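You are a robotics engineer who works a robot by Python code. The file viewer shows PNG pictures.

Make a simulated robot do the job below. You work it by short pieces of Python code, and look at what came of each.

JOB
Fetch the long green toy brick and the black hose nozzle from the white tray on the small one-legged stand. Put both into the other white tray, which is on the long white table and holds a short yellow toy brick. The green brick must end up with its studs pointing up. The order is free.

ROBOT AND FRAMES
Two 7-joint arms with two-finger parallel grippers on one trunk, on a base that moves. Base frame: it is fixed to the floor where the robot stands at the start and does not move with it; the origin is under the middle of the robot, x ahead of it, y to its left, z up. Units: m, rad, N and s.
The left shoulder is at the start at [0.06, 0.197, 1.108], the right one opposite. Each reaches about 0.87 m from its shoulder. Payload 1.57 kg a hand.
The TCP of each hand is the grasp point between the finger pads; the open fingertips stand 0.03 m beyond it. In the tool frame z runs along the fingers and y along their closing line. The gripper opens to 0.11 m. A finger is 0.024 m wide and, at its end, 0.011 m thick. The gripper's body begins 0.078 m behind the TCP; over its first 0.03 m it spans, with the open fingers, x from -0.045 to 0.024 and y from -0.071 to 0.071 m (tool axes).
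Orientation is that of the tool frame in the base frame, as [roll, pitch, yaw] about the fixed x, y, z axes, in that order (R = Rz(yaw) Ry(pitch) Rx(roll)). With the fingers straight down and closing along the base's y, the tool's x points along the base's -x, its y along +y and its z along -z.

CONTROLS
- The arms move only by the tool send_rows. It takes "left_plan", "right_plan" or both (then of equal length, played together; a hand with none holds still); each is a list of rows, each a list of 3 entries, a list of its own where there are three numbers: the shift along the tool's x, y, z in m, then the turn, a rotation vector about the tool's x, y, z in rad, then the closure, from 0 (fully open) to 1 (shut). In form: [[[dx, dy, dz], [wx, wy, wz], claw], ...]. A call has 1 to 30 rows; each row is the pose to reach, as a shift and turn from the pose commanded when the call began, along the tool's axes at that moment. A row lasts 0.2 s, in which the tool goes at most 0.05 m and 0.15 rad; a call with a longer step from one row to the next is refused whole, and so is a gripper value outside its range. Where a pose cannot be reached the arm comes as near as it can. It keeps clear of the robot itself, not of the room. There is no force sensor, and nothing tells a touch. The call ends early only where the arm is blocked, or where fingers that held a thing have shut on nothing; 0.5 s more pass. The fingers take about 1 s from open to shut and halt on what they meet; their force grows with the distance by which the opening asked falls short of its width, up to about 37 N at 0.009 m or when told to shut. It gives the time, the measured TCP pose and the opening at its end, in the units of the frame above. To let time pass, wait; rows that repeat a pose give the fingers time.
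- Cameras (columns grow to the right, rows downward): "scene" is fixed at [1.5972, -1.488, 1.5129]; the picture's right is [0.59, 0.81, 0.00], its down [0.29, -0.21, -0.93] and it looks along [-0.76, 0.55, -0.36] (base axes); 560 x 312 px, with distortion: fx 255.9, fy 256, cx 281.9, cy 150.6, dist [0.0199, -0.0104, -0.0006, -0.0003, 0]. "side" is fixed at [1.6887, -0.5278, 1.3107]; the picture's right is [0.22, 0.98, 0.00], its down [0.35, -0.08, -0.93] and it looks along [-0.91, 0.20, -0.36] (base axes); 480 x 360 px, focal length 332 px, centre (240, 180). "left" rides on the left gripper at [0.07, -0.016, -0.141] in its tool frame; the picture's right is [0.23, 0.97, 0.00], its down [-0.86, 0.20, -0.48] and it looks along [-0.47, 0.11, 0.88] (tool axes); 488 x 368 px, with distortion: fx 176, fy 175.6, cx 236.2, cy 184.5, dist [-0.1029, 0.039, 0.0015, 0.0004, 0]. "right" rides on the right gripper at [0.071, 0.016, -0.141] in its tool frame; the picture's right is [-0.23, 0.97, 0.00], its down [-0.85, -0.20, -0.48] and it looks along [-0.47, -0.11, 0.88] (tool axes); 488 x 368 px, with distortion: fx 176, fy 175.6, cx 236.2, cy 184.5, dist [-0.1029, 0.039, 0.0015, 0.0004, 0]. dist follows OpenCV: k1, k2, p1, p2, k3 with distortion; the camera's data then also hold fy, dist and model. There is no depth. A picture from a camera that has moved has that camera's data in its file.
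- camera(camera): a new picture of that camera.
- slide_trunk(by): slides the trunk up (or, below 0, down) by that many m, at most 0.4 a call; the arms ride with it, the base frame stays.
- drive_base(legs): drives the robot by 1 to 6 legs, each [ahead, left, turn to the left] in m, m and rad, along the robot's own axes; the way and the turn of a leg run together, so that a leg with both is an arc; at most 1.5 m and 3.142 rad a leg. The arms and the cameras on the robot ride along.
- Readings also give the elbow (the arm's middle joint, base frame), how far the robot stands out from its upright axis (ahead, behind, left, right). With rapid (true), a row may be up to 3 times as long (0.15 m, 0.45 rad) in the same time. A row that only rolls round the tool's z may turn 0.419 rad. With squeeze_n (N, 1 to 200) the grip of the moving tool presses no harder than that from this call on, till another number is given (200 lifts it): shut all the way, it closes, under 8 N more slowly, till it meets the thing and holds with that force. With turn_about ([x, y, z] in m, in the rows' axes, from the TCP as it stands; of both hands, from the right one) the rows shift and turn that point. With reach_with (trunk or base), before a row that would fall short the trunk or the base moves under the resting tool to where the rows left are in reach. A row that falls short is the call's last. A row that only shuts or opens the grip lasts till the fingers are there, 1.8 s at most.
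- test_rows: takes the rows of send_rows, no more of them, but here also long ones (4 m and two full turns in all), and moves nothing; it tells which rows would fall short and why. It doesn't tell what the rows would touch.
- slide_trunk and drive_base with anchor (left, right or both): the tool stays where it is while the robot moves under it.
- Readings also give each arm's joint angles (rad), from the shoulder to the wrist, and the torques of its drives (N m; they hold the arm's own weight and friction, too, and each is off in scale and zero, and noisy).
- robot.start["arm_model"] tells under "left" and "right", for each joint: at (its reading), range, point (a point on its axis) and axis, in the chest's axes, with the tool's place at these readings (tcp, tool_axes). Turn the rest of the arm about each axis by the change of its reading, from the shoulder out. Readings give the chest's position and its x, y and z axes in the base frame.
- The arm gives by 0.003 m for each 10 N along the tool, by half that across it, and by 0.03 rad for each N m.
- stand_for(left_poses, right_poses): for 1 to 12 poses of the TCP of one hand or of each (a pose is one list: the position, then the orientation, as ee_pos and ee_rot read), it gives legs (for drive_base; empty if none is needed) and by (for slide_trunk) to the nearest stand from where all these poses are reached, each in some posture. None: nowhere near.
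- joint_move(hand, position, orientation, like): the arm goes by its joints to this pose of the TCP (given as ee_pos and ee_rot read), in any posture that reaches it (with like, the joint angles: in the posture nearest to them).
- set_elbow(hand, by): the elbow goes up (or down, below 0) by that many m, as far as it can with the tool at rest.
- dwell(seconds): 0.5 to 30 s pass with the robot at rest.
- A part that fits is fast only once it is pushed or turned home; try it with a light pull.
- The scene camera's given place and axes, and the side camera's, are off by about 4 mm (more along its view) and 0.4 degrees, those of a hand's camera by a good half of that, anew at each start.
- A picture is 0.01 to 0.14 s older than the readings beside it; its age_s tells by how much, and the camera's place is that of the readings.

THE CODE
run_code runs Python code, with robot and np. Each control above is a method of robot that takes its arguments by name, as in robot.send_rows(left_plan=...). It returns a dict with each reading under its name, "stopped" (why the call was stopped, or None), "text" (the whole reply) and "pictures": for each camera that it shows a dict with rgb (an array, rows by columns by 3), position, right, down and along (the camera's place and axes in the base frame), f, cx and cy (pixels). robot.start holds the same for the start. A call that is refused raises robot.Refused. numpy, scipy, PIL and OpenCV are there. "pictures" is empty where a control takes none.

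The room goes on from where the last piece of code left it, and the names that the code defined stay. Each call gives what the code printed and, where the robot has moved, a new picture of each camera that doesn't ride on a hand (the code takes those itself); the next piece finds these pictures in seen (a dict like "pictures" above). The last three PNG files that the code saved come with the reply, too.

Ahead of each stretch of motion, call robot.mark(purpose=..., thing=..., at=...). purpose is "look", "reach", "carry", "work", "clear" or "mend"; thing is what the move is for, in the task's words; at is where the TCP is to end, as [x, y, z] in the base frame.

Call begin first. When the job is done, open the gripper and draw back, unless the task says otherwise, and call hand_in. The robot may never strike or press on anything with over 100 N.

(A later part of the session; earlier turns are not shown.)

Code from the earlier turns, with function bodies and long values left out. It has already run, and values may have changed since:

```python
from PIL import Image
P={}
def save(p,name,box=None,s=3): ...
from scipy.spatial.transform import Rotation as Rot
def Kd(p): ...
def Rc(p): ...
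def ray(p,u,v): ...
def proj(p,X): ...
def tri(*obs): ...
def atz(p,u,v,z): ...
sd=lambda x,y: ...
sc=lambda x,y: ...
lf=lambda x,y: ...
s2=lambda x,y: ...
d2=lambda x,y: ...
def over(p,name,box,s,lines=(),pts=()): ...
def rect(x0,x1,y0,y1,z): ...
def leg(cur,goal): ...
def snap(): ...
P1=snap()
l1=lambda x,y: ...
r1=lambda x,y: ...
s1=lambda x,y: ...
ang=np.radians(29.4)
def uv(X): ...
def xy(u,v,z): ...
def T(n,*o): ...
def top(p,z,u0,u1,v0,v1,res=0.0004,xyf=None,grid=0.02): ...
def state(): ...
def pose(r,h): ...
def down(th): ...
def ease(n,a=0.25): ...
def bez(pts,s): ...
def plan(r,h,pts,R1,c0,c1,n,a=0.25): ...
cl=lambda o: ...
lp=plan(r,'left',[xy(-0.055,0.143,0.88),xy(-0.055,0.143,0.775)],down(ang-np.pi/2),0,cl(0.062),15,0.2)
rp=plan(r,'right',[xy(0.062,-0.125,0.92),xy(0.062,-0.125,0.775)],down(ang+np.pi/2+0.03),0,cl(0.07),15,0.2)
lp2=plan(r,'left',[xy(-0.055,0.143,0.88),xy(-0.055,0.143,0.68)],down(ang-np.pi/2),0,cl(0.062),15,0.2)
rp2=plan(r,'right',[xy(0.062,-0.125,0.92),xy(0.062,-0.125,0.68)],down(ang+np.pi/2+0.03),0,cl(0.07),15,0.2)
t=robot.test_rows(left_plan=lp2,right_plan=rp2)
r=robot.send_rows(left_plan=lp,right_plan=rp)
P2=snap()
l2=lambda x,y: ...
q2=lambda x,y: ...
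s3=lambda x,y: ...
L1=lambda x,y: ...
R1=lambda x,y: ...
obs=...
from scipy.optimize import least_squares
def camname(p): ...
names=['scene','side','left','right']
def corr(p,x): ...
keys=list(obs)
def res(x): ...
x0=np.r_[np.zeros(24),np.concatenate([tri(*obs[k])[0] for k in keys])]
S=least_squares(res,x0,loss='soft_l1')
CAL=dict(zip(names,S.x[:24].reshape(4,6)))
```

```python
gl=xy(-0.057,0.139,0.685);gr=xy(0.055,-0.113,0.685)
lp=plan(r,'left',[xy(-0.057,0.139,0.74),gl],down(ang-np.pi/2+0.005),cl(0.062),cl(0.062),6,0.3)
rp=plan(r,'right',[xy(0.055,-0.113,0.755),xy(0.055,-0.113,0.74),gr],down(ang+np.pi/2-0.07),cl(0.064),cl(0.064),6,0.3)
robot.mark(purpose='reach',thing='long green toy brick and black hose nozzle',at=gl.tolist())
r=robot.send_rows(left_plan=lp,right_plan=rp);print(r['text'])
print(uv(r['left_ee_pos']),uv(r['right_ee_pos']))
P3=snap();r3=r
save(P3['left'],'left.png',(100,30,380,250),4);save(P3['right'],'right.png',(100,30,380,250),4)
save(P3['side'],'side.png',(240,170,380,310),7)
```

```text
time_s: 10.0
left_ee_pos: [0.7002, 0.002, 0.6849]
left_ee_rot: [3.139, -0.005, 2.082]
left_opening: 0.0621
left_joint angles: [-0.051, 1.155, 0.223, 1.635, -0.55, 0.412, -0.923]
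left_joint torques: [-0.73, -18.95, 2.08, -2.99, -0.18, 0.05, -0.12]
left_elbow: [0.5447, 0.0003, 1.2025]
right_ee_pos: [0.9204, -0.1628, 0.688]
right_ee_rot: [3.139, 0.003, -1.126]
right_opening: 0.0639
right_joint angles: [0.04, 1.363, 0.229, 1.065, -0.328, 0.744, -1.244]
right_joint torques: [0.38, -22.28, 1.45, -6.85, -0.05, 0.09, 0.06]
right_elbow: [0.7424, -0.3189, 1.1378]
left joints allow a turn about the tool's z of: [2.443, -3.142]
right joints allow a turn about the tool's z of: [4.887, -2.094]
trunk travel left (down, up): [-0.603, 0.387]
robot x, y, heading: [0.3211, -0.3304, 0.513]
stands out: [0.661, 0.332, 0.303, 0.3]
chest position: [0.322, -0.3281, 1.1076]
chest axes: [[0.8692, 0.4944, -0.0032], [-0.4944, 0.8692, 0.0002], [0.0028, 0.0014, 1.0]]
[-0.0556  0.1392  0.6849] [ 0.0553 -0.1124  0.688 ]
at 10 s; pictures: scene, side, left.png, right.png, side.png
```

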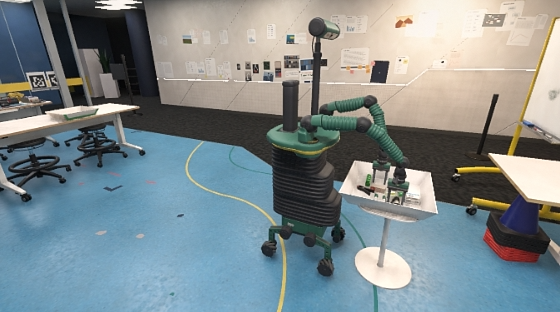

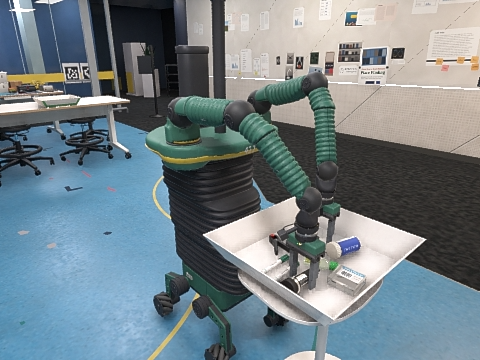

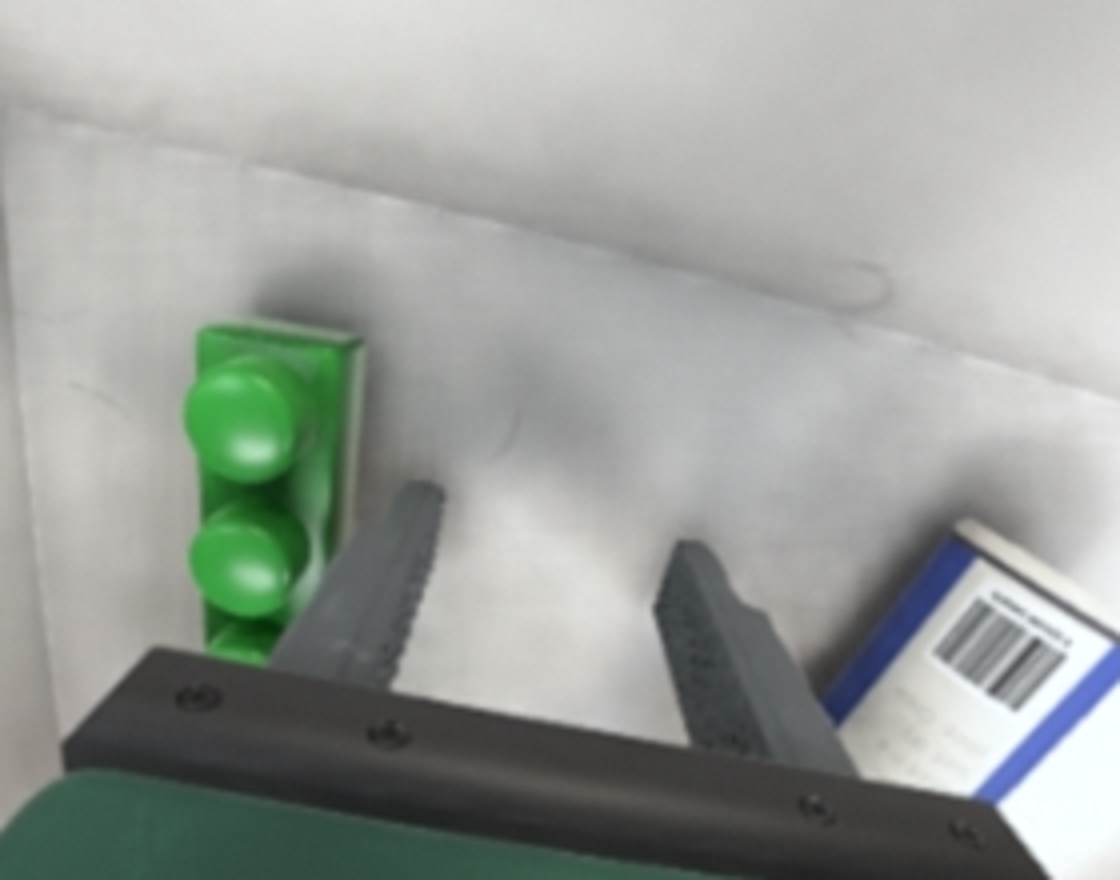

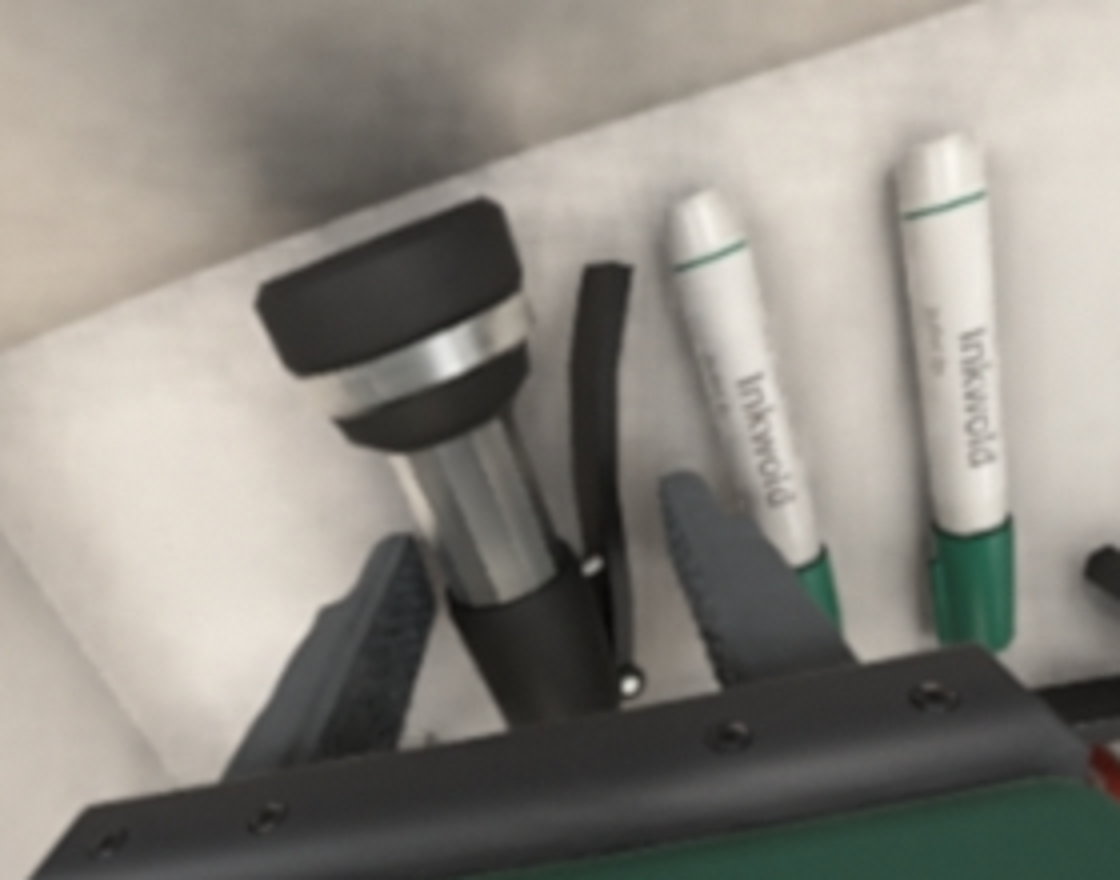

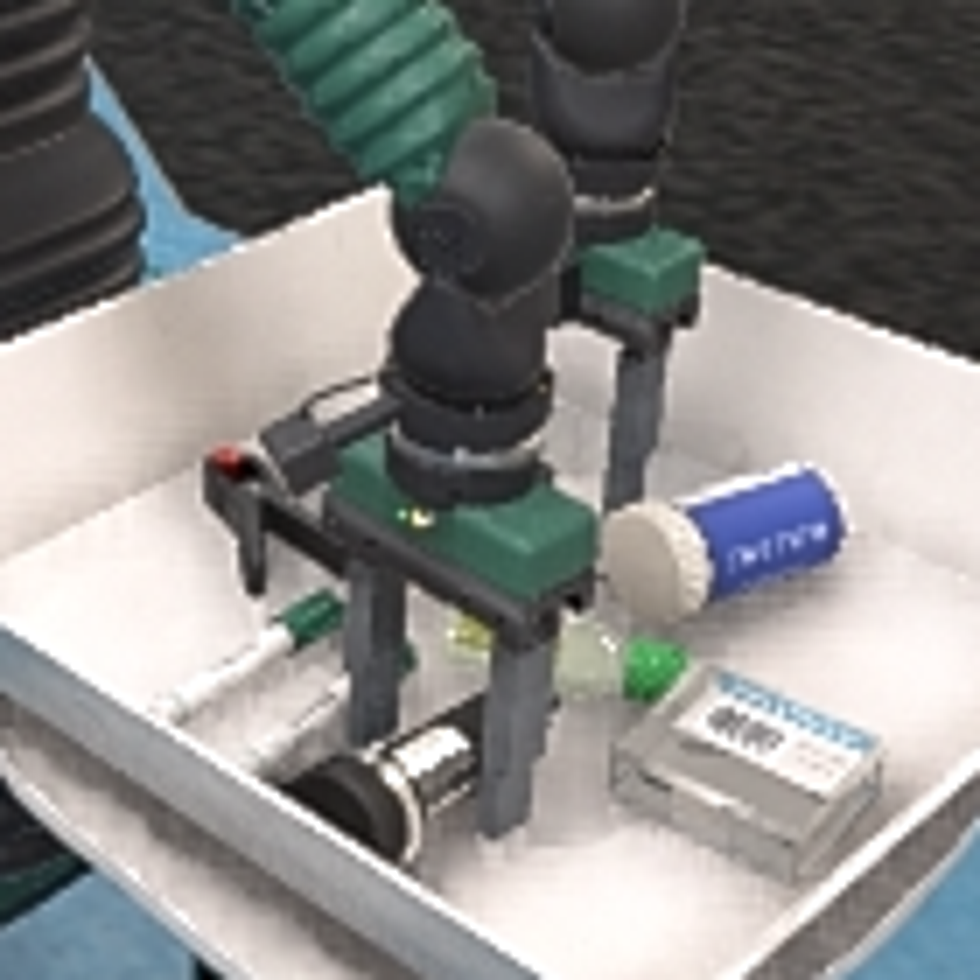

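```python
P4=snap()
pl=corr(P4['left'],CAL['left'])
top(pl,0.673,-.22,.06,.04,.24,.00025,grid=.01).save('top.png')
save(P4['left'],'left.png',None,2.5)
save(P4['scene'],'scene.png',(330,140,450,230),10)
l3=lambda x,y:(pl,100+x/4-.5,30+y/4-.5)
print(uv(atz(*l3(240,420),.6895)),uv(atz(*l3(240,565),.6895)),uv(atz(*l3(198,328),.673)),uv(atz(*l3(350,347),.673)))
```

```text
[-0.1277  0.1709  0.6895] [-0.1266  0.1391  0.6895] [-0.1437  0.1836  0.673 ] [-0.1115  0.1862  0.673 ]
at 10 s; pictures: top.png, left.png, scene.png
```

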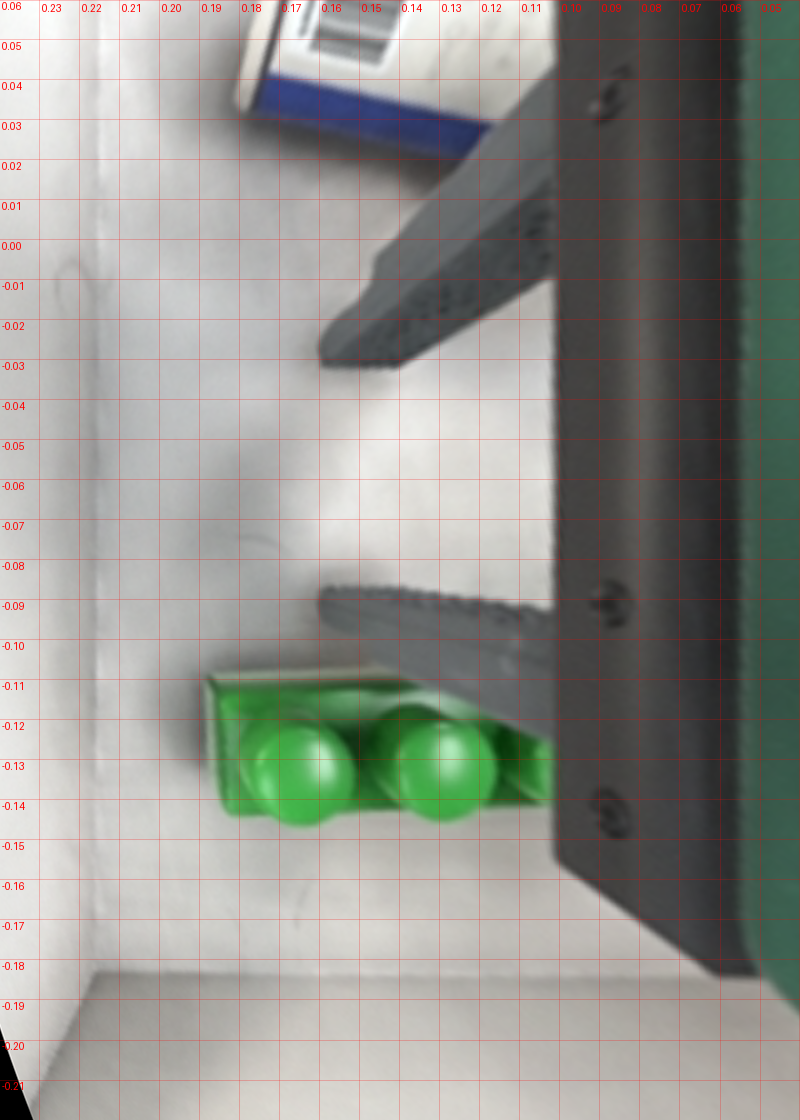

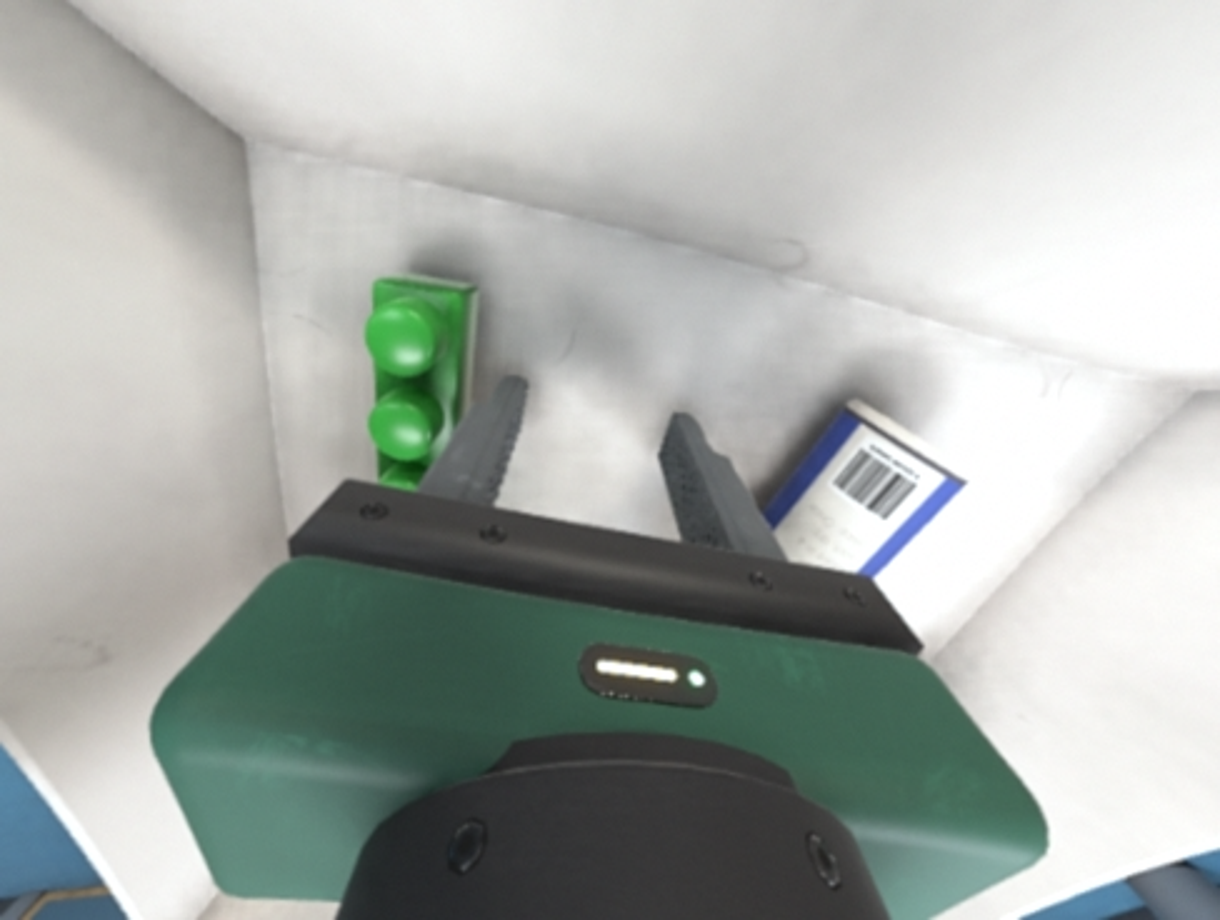

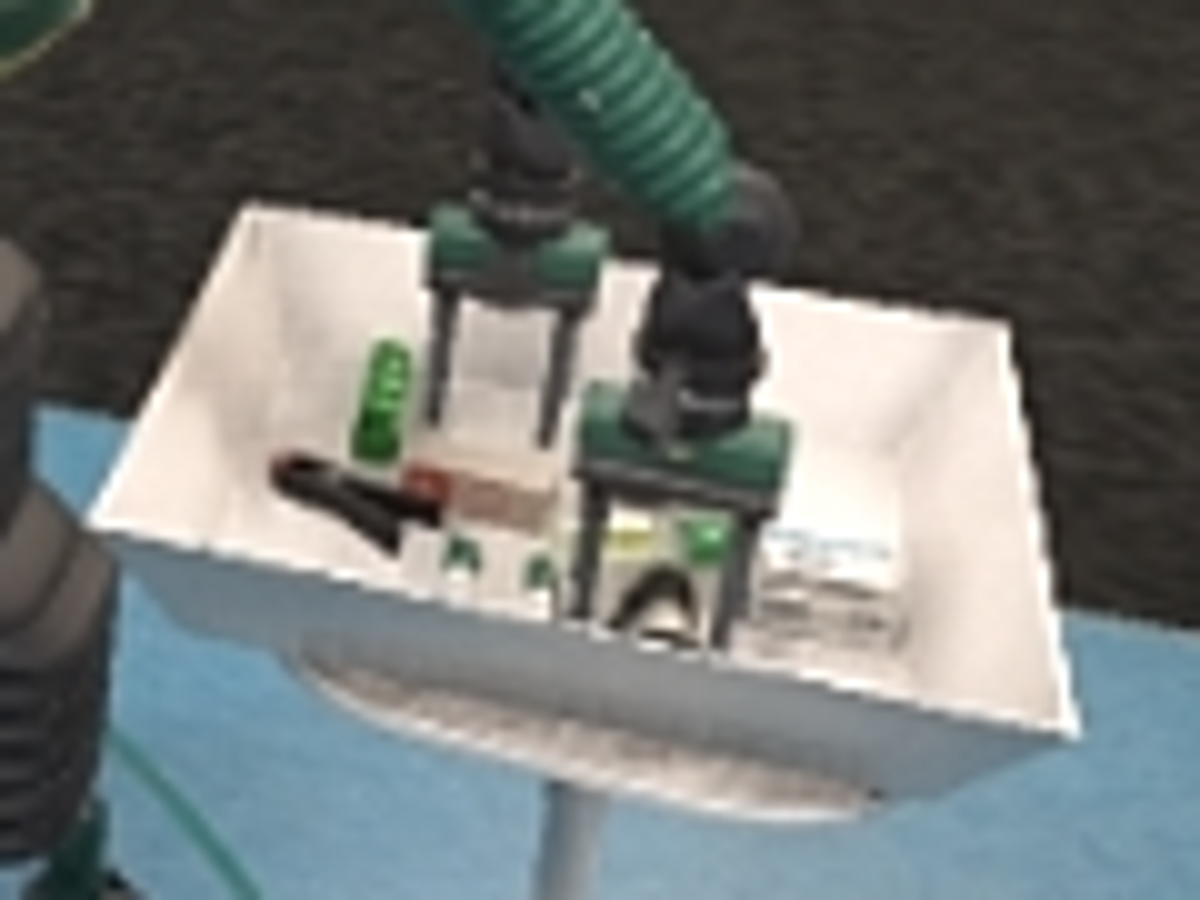

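```python
gl=xy(-0.126,0.123,0.685)
a=xy(-0.0556,0.139,0.76);b=xy(-0.126,0.123,0.76)
lp=plan(r,'left',[a,a,b,b,gl],down(ang-np.pi/2+0.04),cl(0.062),cl(0.062),11,0.2)
robot.mark(purpose='mend',thing='long green toy brick',at=gl.tolist())
r=robot.send_rows(left_plan=lp);print(r['text'])
print(uv(r['left_ee_pos']),uv(r['right_ee_pos']))
P5=snap()
save(P5['left'],'left.png',(100,30,380,250),4);save(P5['right'],'right.png',(100,30,380,250),4)
```

```text
time_s: 12.6
left_ee_pos: [0.6453, -0.0467, 0.6855]
left_ee_rot: [-3.142, 0.004, 2.12]
left_opening: 0.0621
left_joint angles: [-0.192, 1.065, 0.122, 1.906, -0.548, 0.195, -0.749]
left_joint torques: [-0.24, -18.01, 0.83, -1.68, -0.16, -0.02, -0.17]
left_elbow: [0.5486, -0.041, 1.226]
right_ee_pos: [0.9203, -0.163, 0.6878]
right_ee_rot: [3.139, 0.003, -1.126]
right_opening: 0.0639
right_joint angles: [0.04, 1.365, 0.229, 1.065, -0.328, 0.745, -1.244]
right_joint torques: [0.53, -22.07, 1.43, -7.3, -0.07, 0.08, 0.05]
right_elbow: [0.7424, -0.3189, 1.1378]
left joints allow a turn about the tool's z of: [2.793, -2.967]
trunk travel left (down, up): [-0.603, 0.387]
robot x, y, heading: [0.321, -0.3304, 0.513]
stands out: [0.661, 0.332, 0.303, 0.3]
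chest position: [0.322, -0.3284, 1.1076]
chest axes: [[0.8692, 0.4944, -0.0031], [-0.4944, 0.8692, 0.0004], [0.0029, 0.0012, 1.0]]
[-0.1273  0.1238  0.6855] [ 0.0551 -0.1126  0.6878]
at 13 s; pictures: scene, side, left.png, right.png
```

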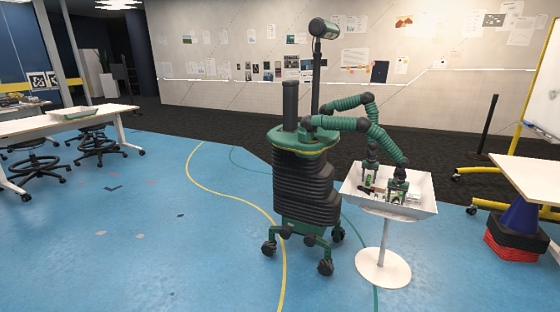

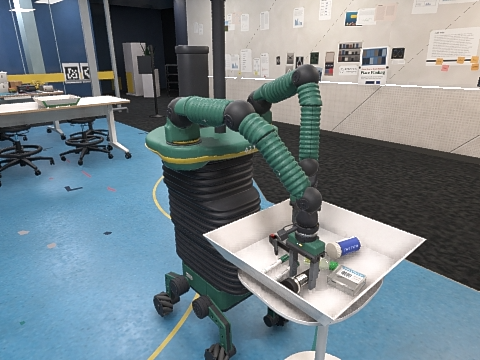

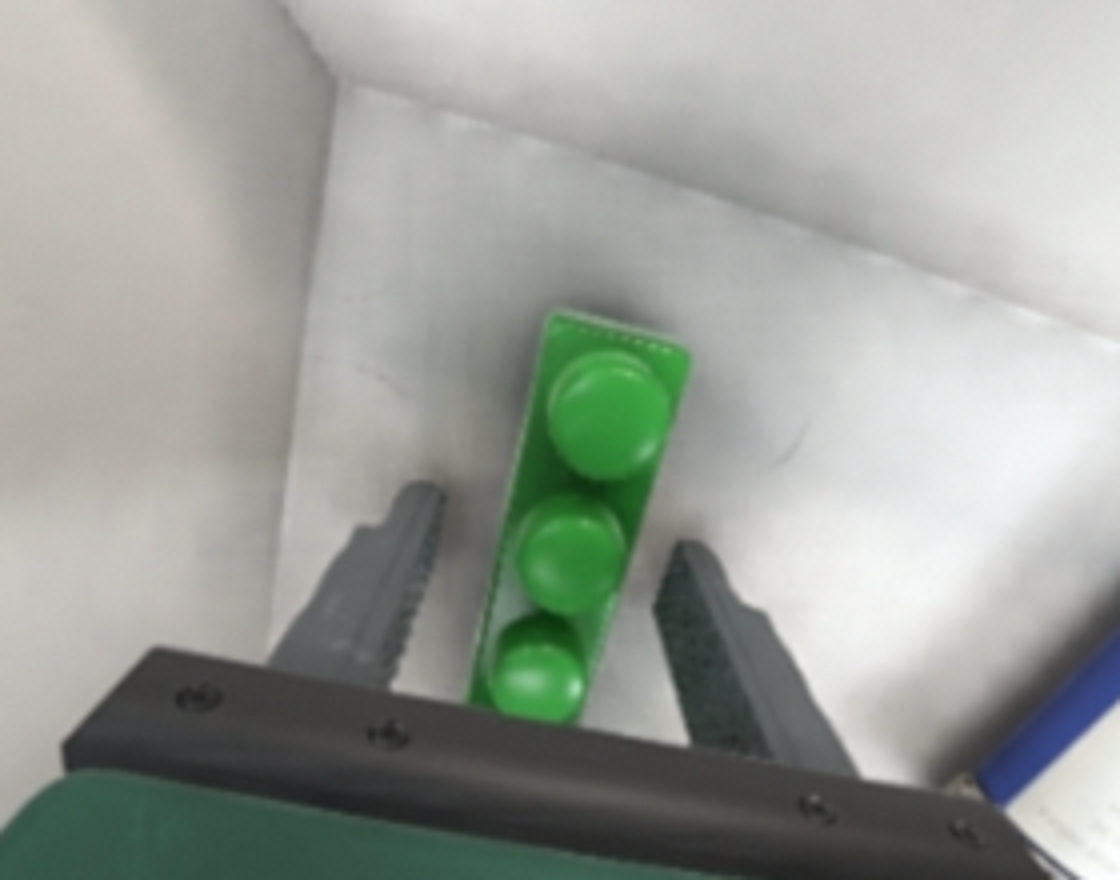

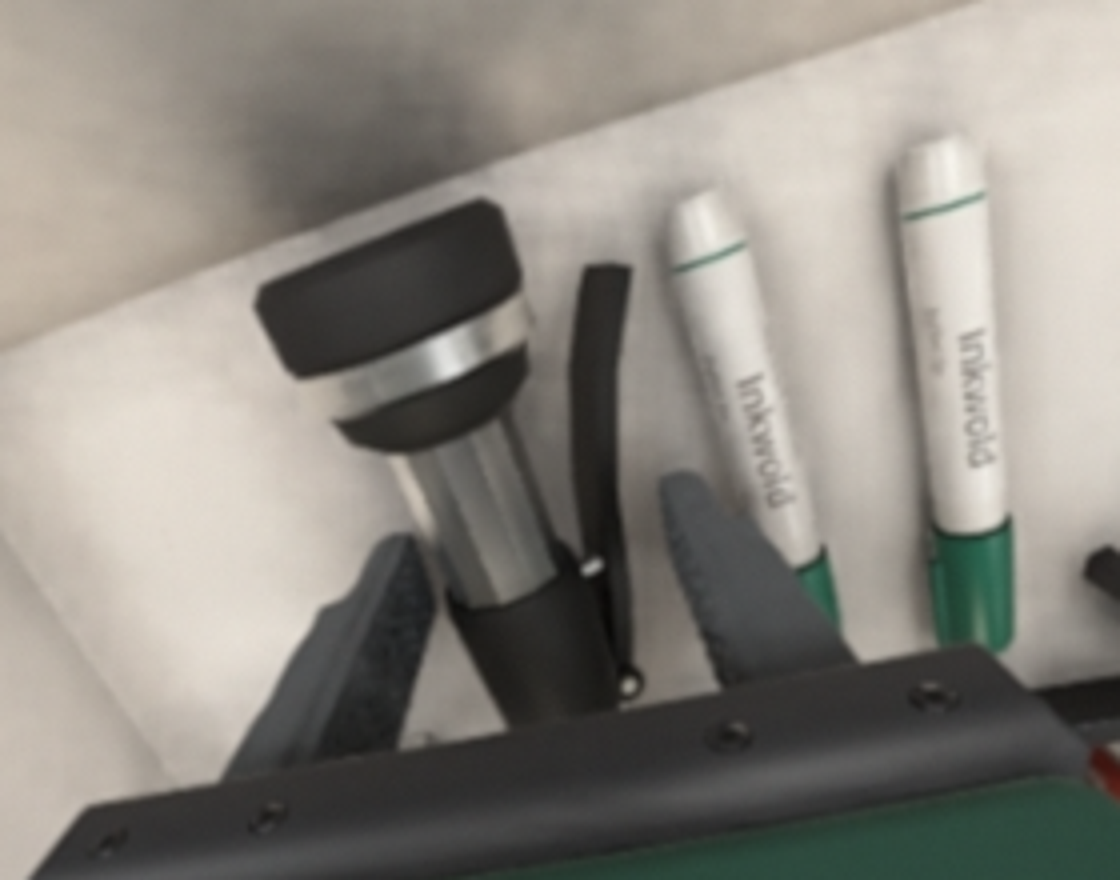

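```python
robot.mark(purpose='reach',thing='long green toy brick and black hose nozzle',at=gl.tolist())
Z=[0,0,0]
r=robot.send_rows(left_plan=[[Z,Z,cl(0.056)],[Z,Z,1]],right_plan=[[[0,0,0.003],Z,cl(0.060)],[[0,0,0.003],Z,1]],squeeze_n=25);print(r['text'])
print(uv(r['left_ee_pos']),uv(r['right_ee_pos']))
P6=snap();r6=r
save(P6['left'],'left.png',(100,30,380,250),4);save(P6['right'],'right.png',(100,30,380,250),4)
```

```text
time_s: 14.3
left_ee_pos: [0.6451, -0.0469, 0.6856]
left_ee_rot: [3.139, 0.003, 2.128]
left_opening: 0.0308
left_joint angles: [-0.195, 1.065, 0.119, 1.906, -0.543, 0.195, -0.742]
left_joint torques: [-0.21, -16.73, 1.01, -1.43, -0.17, 0.09, -0.16]
left_elbow: [0.5465, -0.0405, 1.2261]
right_ee_pos: [0.9195, -0.1626, 0.6843]
right_ee_rot: [3.136, 0.007, -1.128]
right_opening: 0.0449
right_joint angles: [0.044, 1.377, 0.232, 1.049, -0.326, 0.749, -1.251]
right_joint torques: [1.9, -21.52, 0.69, -5.97, -0.37, 0.11, -0.03]
right_elbow: [0.7426, -0.3207, 1.1364]
left joints allow a turn about the tool's z of: [2.793, -2.967]
right joints allow a turn about the tool's z of: [4.887, -2.094]
trunk travel left (down, up): [-0.603, 0.387]
robot x, y, heading: [0.321, -0.3304, 0.513]
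stands out: [0.662, 0.332, 0.303, 0.3]
chest position: [0.3216, -0.3284, 1.1076]
chest axes: [[0.8692, 0.4945, -0.0027], [-0.4945, 0.8692, 0.0003], [0.0025, 0.0011, 1.0]]
[-0.1276  0.1237  0.6856] [ 0.0546 -0.1118  0.6843]
at 14 s; pictures: scene, side, left.png, right.png
```

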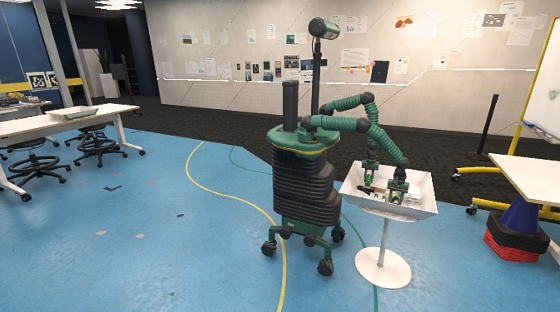

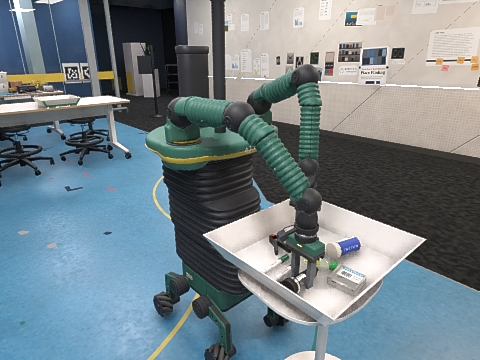

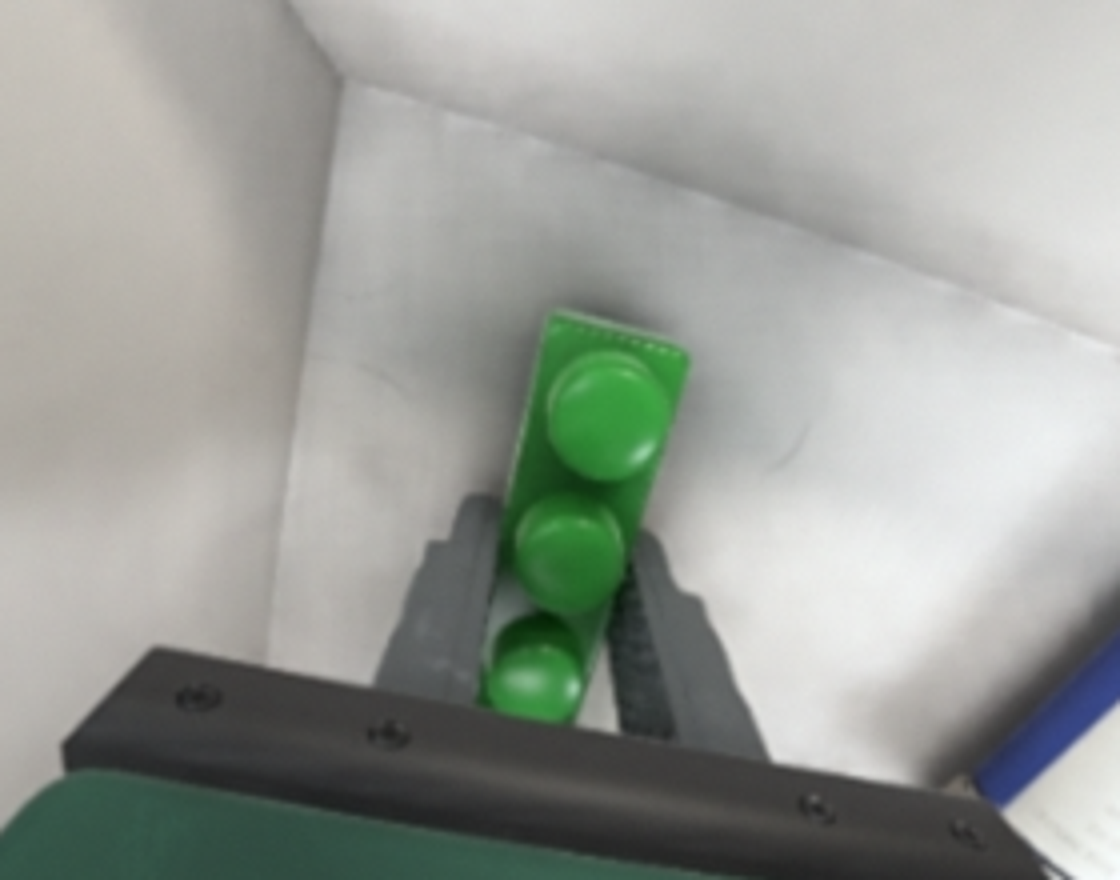

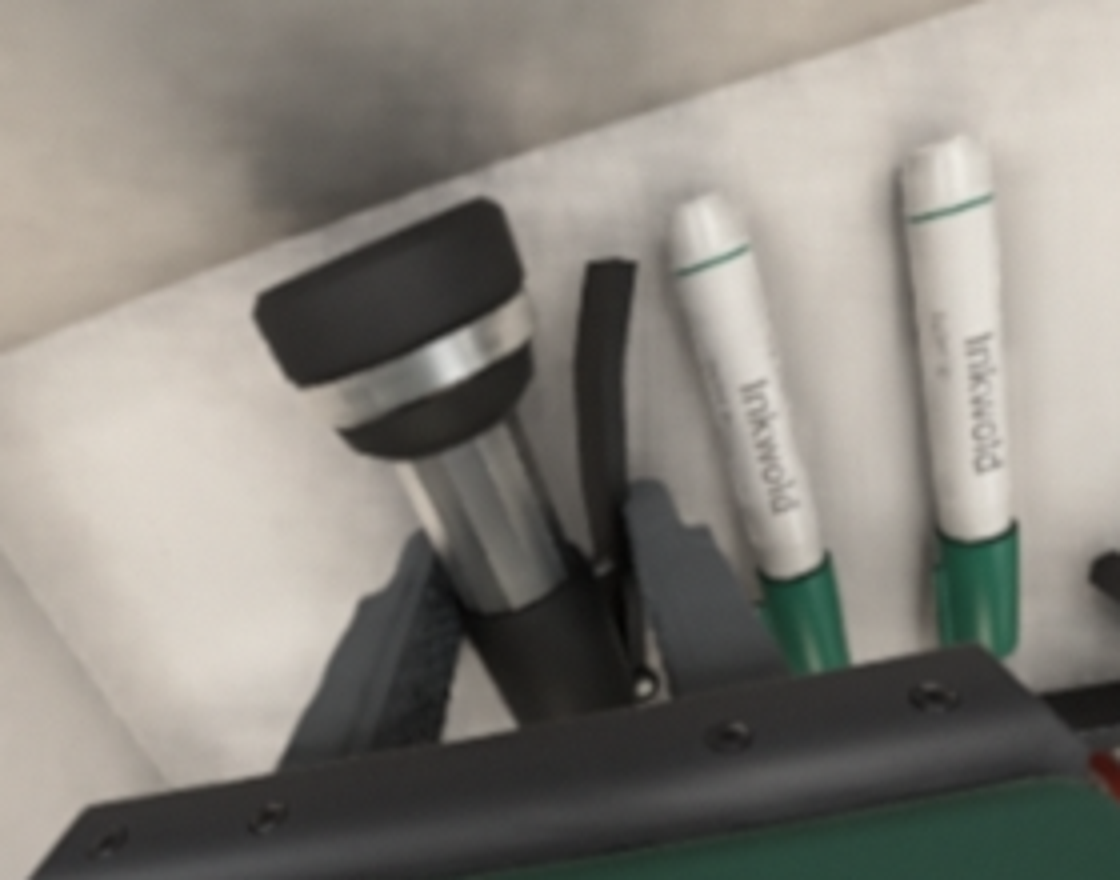

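```python
cl_=xy(-0.10,0.15,1.0);cr_=xy(-0.09,-0.085,1.0)
lp=plan(r,'left',[xy(-0.1276,0.1237,0.88),cl_],None,1,1,12,0.25)
rp=plan(r,'right',[xy(0.0546,-0.111,0.80),xy(0.0546,-0.108,0.93),cr_],None,1,1,12,0.25)
robot.mark(purpose='carry',thing='long green toy brick and black hose nozzle',at=cl_.tolist())
r=robot.send_rows(left_plan=lp,right_plan=rp);print(r['text'])
P7=snap();r7=r
save(P7['left'],'left.png',None,2);save(P7['right'],'right.png',None,2)
save(P7['side'],'side.png',(190,80,440,340),4)
```

```text
time_s: 17.1
left_ee_pos: [0.6576, -0.0116, 0.9986]
left_ee_rot: [3.141, 0.002, 2.128]
left_opening: 0.0308
left_joint angles: [0.223, 0.337, 0.525, 1.888, -0.201, 0.965, -1.138]
left_joint torques: [-0.88, -12.48, 1.26, -5.44, -0.14, -0.05, -0.08]
left_elbow: [0.3832, -0.0515, 1.3889]
right_ee_pos: [0.7785, -0.2108, 0.9994]
right_ee_rot: [3.136, 0.007, -1.128]
right_opening: 0.0449
right_joint angles: [0.154, 0.33, 0.391, 1.873, -0.141, 0.967, -1.197]
right_joint torques: [0.39, -13.48, 0.75, -9.19, -0.15, 0.12, 0.01]
right_elbow: [0.5895, -0.4092, 1.3914]
left joints allow a turn about the tool's z of: [2.618, -4.363]
right joints allow a turn about the tool's z of: [4.363, -2.618]
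trunk travel left (down, up): [-0.603, 0.387]
robot x, y, heading: [0.321, -0.3304, 0.513]
stands out: [0.516, 0.332, 0.303, 0.3]
chest position: [0.3203, -0.3272, 1.1068]
chest axes: [[0.8692, 0.4944, -0.0023], [-0.4944, 0.8692, 0.0], [0.002, 0.0011, 1.0]]
at 17 s; pictures: scene, side, left.png, right.png, side.png
```

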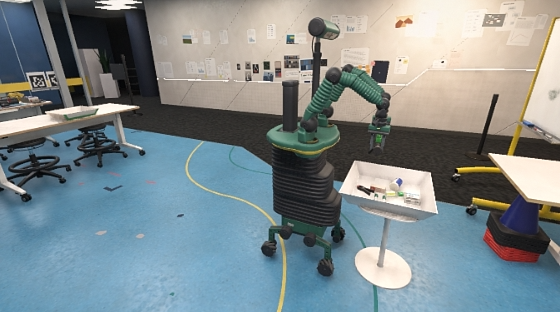

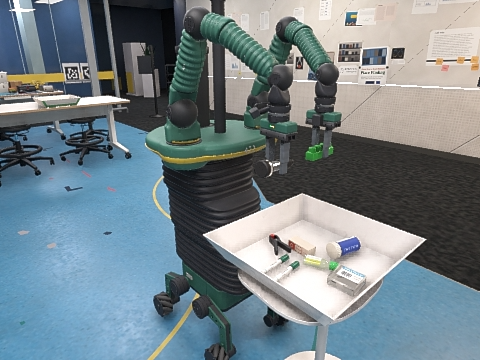

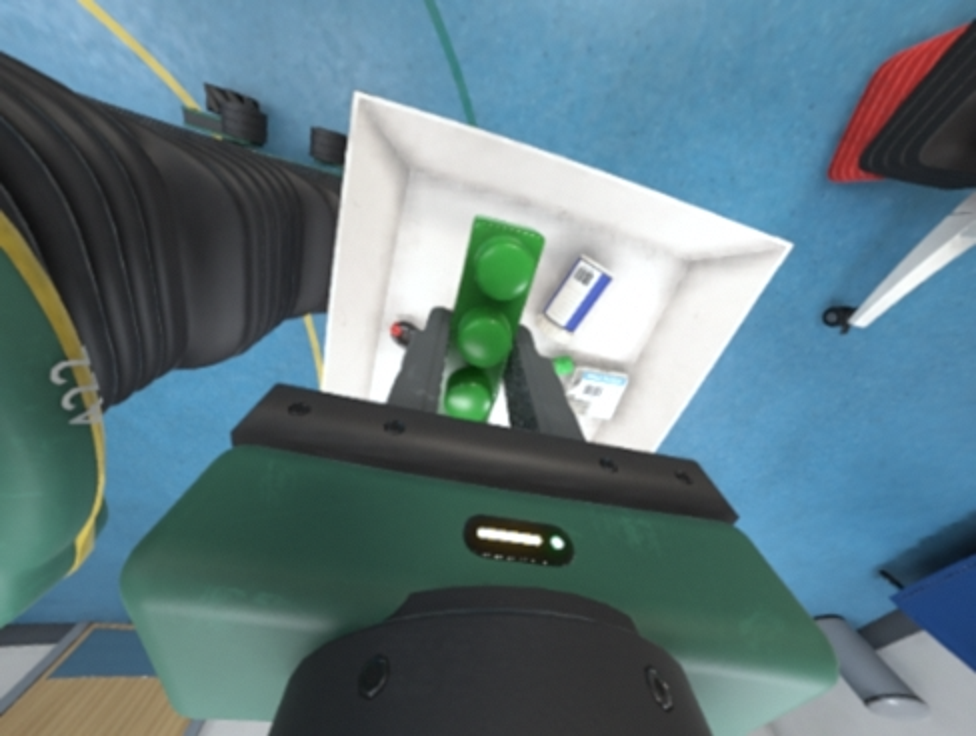

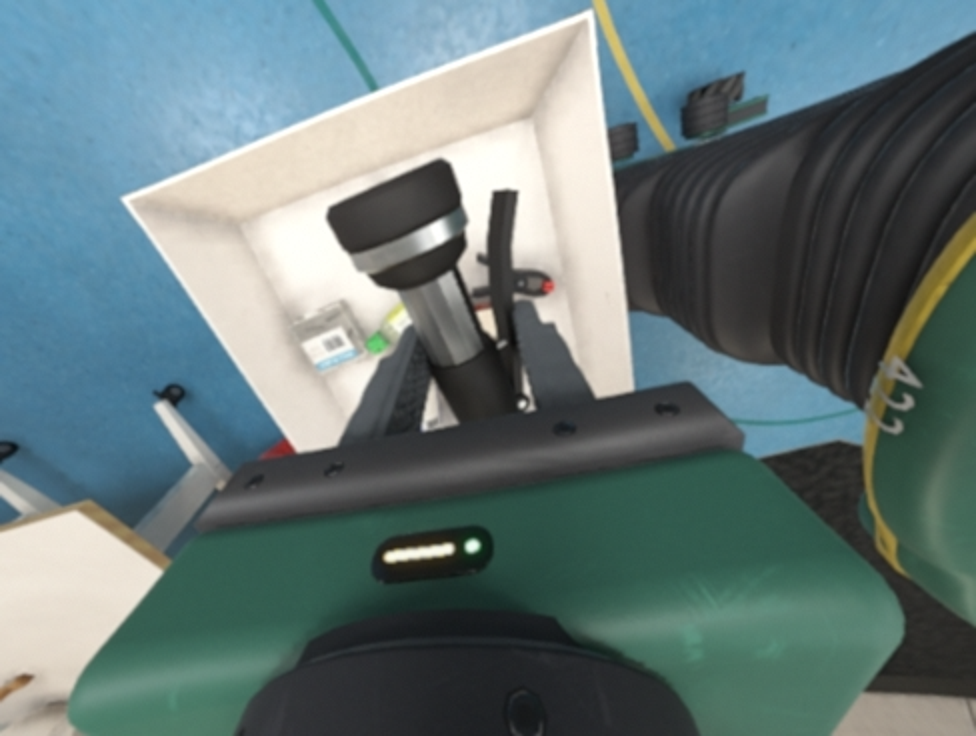

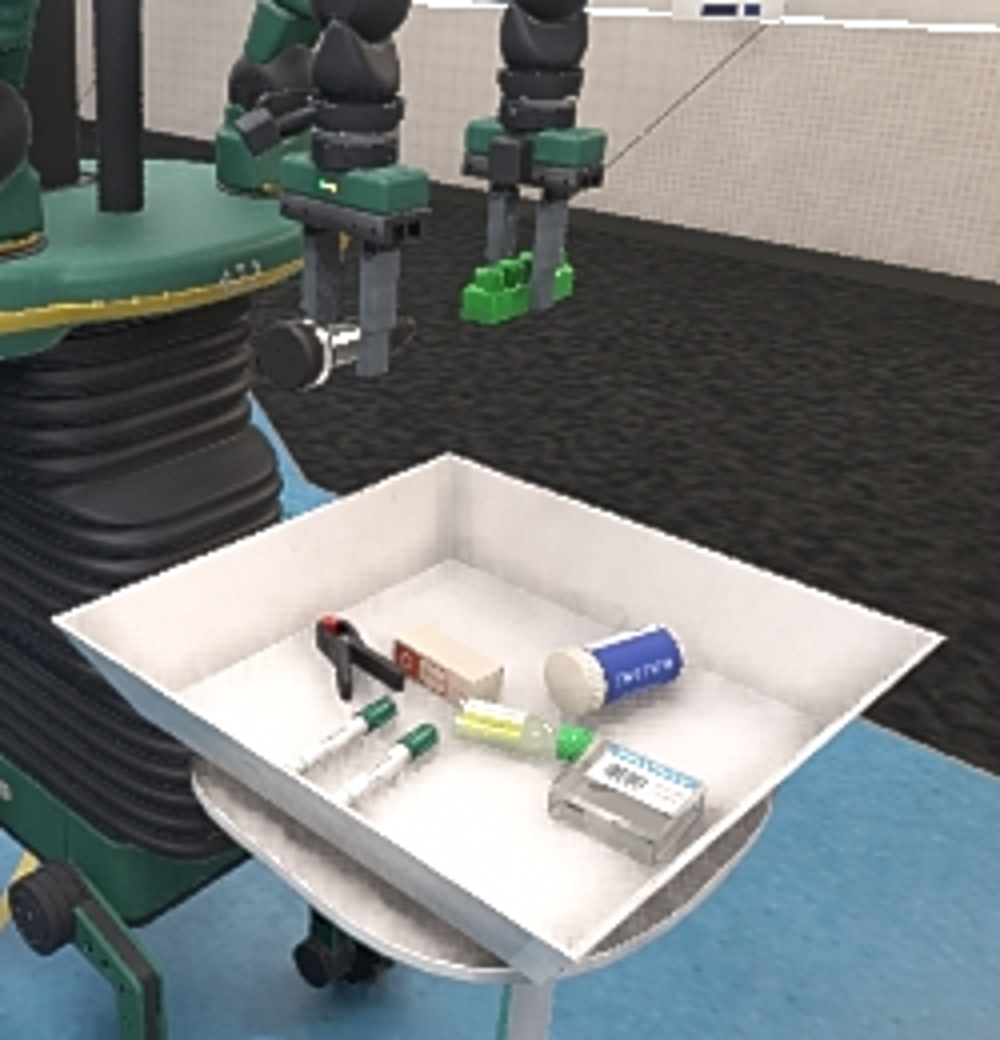

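```python
ALL=[P,P1,P2,P3,P4,P5,P6,P7]
def camname(p):
    for D in ALL:
        for k,v in D.items():
            if v is p: return k
L7=lambda x,y:(P7['left'],x/2-.5,y/2-.5);R7=lambda x,y:(P7['right'],x/2-.5,y/2-.5)
obs['rimA'].append(L7(355,91));obs['rimD'].append(L7(794,244));obs['rimB'].append(R7(593,9));obs['rimC'].append(R7(121,198))
far={'fl':((385,331),(1335,308)),'fr':((590,290),(1562,288)),'bl':((272,312),(1277,285)),'br':((487,275),(1500,270)),'flb':((405,362),(1358,343)),'frb':((575,326),(1543,328)),'tc':((836,280),(1860,303)),
'z_tw':((853,572),(1850,652)),'z_w1':((598,644),(1562,692)),'z_w2':((750,586),(1743,652)),'z_w3':((465,637),(1460,667)),'z_w4':((375,740),(1306,754)),'z_w5':((410,668),(1393,688)),'z_L':((668,785),(1490,848)),'z_r1':((905,733),(1749,833)),'z_r2':((487,742),(1387,771))}
for k,(a,b) in far.items(): obs[k]=[s2(*a),d2(*b)]
keys=list(obs)
def res2(x):
    X=x[24:].reshape(-1,3)
    return np.r_[res(x),[X[i,2]/.004 for i,k in enumerate(keys) if k.startswith('z_')]]
x0=np.r_[np.zeros(24),np.concatenate([tri(*obs[k])[0] for k in keys])]
S=least_squares(res2,x0,loss='soft_l1',max_nfev=15,x_scale='jac');print(S.cost,np.std(S.fun))
CAL=dict(zip(names,S.x[:24].reshape(4,6)));print({k:v.round(4) for k,v in CAL.items()})
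XX=dict(zip(keys,S.x[24:].reshape(-1,3)))
for k in ['floorA','floorC','stud4']+list(far): print(k,XX[k].round(3),uv(XX[k]))
print('wheel',uv(atz(corr(P['scene'],CAL['scene']),*s2(158,850)[1:],0)))
top(corr(P7['scene'],CAL['scene']),0,-4.4,0.6,-2,2,.005,grid=.5).save('top.png')
```

```text
32.922460217211224 0.6064183319551785
{'scene': array([-0.0012,  0.0018,  0.0026, -0.004 ,  0.0004,  0.0024]), 'side': array([ 0.0032,  0.0041, -0.001 , -0.0008,  0.0005,  0.0042]), 'left': array([-0.0011, -0.0013, -0.0046,  0.0017, -0.0002,  0.0005]), 'right': array([ 0.0013, -0.0001,  0.0001, -0.0027,  0.0023, -0.0013])}
floorA [ 0.536 -0.001  0.649] [-0.2003  0.217   0.6492]
floorC [ 1.087 -0.17   0.651] [ 0.1968 -0.1999  0.6511]
stud4 [0.675 0.043 0.689] [-0.0577  0.1871  0.6888]
fl [-2.283 -1.803  0.823] [-3.5404  0.0312  0.8228]
fr [-2.475 -1.466  0.826] [-3.5426  0.4191  0.8263]
bl [-2.581 -1.99   0.832] [-3.8923  0.0148  0.8317]
br [-2.77  -1.642  0.831] [-3.8859  0.4102  0.8315]
flb [-2.32  -1.79   0.754] [-3.5669  0.0607  0.7538]
frb [-2.462 -1.509  0.755] [-3.5521  0.3755  0.7553]
tc [-2.798 -0.961  0.739] [-3.5758  1.0172  0.7387]
z_tw [-2.722e+00 -1.066e+00 -1.000e-03] [-3.5611e+00  8.8830e-01 -6.0000e-04]
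z_w1 [-2.571 -1.625 -0.   ] [-3.7037e+00  3.2780e-01 -5.0000e-04]
z_w2 [-2.771 -1.295 -0.   ] [-3.7166e+00  7.1340e-01 -3.0000e-04]
z_w3 [-2.799 -1.875  0.   ] [-4.0256  0.2219  0.    ]
z_w4 [-2.278 -2.017 -0.   ] [-3.6415e+00 -1.5770e-01 -3.0000e-04]
z_w5 [-2.67  -1.972 -0.   ] [-3.9609e+00  7.3400e-02 -1.0000e-04]
z_L [-1.700e+00 -1.554e+00  1.000e-03] [-2.9104e+00 -3.8100e-02  9.0000e-04]
z_r1 [-1.671 -1.139 -0.   ] [-2.682e+00  3.091e-01 -2.000e-04]
z_r2 [-2.133 -1.834  0.   ] [-3.4257e+00 -6.9300e-02  5.0000e-04]
wheel [-3.5231 -0.5606 -0.    ]
at 17 s; pictures: top.png
```

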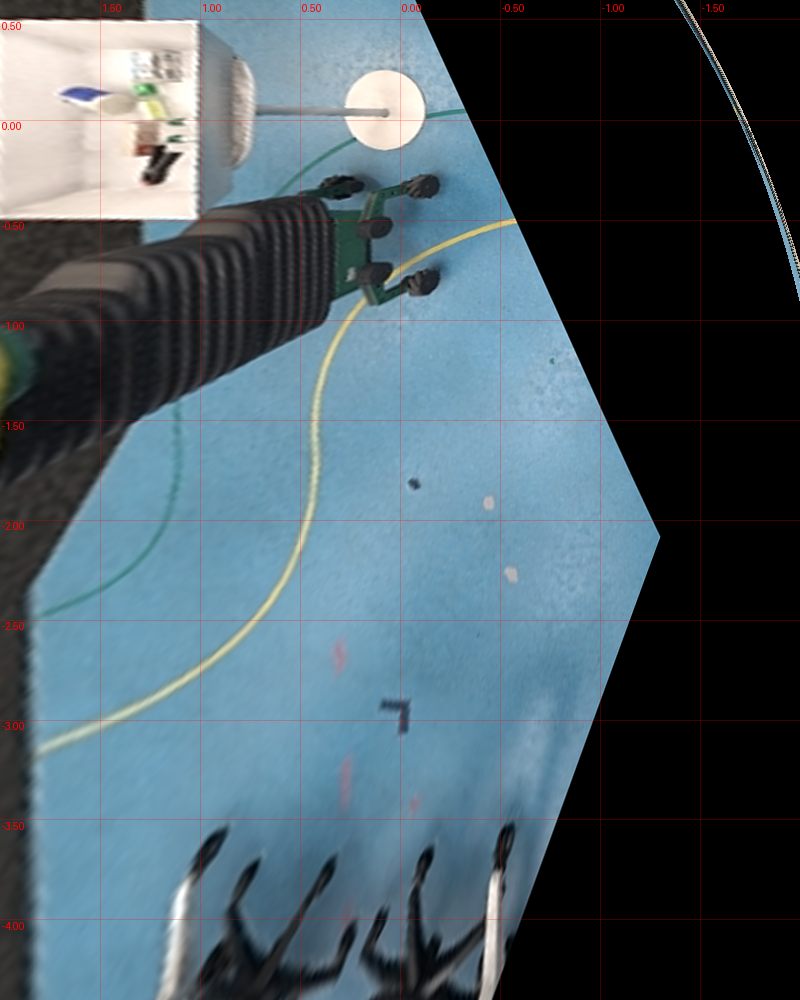

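```python
cur=r['robot x, y, heading']
w1=list(xy(-1.43,0.13,0)[:2])+[ang-np.pi/2];w2=list(xy(-2.3,0.22,0)[:2])+[ang-np.pi];w3=list(xy(-3.19,0.22,0)[:2])+[ang-np.pi]
legs=[leg(cur,w1),leg(w1,w2),leg(w2,w3)];print(np.round(legs,3))
robot.mark(purpose='carry',thing='long green toy brick and black hose nozzle',at=xy(-3.64,0.106,1.0).tolist())
r=robot.drive_base(legs=legs);print(r['text'])
print(uv(r['left_ee_pos']),uv(r['right_ee_pos']))
P8=snap();r8=r;ALL.append(P8)
save(P8['left'],'left.png',None,3);save(P8['right'],'right.png',None,3)
a=Image.fromarray(P8['scene']['rgb']).crop((0,40,180,190)).resize((1080,900),Image.BICUBIC)
b=Image.fromarray(P8['side']['rgb']).crop((0,40,150,190)).resize((900,900),Image.BICUBIC)
c=Image.new('RGB',(1980,900));c.paste(a,(0,0));c.paste(b,(1080,0));c.save('far.png')
```

```text
[[-0.766 -0.618 -1.571]
 [ 0.613 -0.754 -1.571]
 [ 0.89  -0.     0.   ]]
time_s: 31.3
left_ee_pos: [-2.4251, -1.7633, 0.9994]
left_ee_rot: [3.139, 0.004, -1.02]
left_opening: 0.0308
left_joint angles: [0.225, 0.333, 0.525, 1.89, -0.199, 0.965, -1.14]
left_joint torques: [-0.99, -12.37, 1.82, -6.13, -0.19, 0.06, -0.12]
left_elbow: [-2.149, -1.7236, 1.3889]
right_ee_pos: [-2.5434, -1.562, 1.0012]
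right_ee_rot: [3.141, 0.001, 2.007]
right_opening: 0.0448
right_joint angles: [0.148, 0.325, 0.391, 1.878, -0.147, 0.965, -1.19]
right_joint torques: [0.33, -13.36, 0.54, -9.44, -0.18, 0.01, 0.04]
right_elbow: [-2.3552, -1.3628, 1.3953]
trunk travel left (down, up): [-0.603, 0.387]
robot x, y, heading: [-2.0821, -1.4451, -2.636]
stands out: [0.514, 0.325, 0.293, 0.309]
chest position: [-2.087, -1.449, 1.1078]
chest axes: [[-0.8728, -0.4881, -0.0017], [0.4881, -0.8728, 0.0001], [-0.0015, -0.0007, 1.0]]
cut short: leg 1, 2
[-3.645   0.1355  0.9994] [-3.6493  0.3689  1.0012]
at 31 s; pictures: scene, side, left.png, right.png, far.png
```

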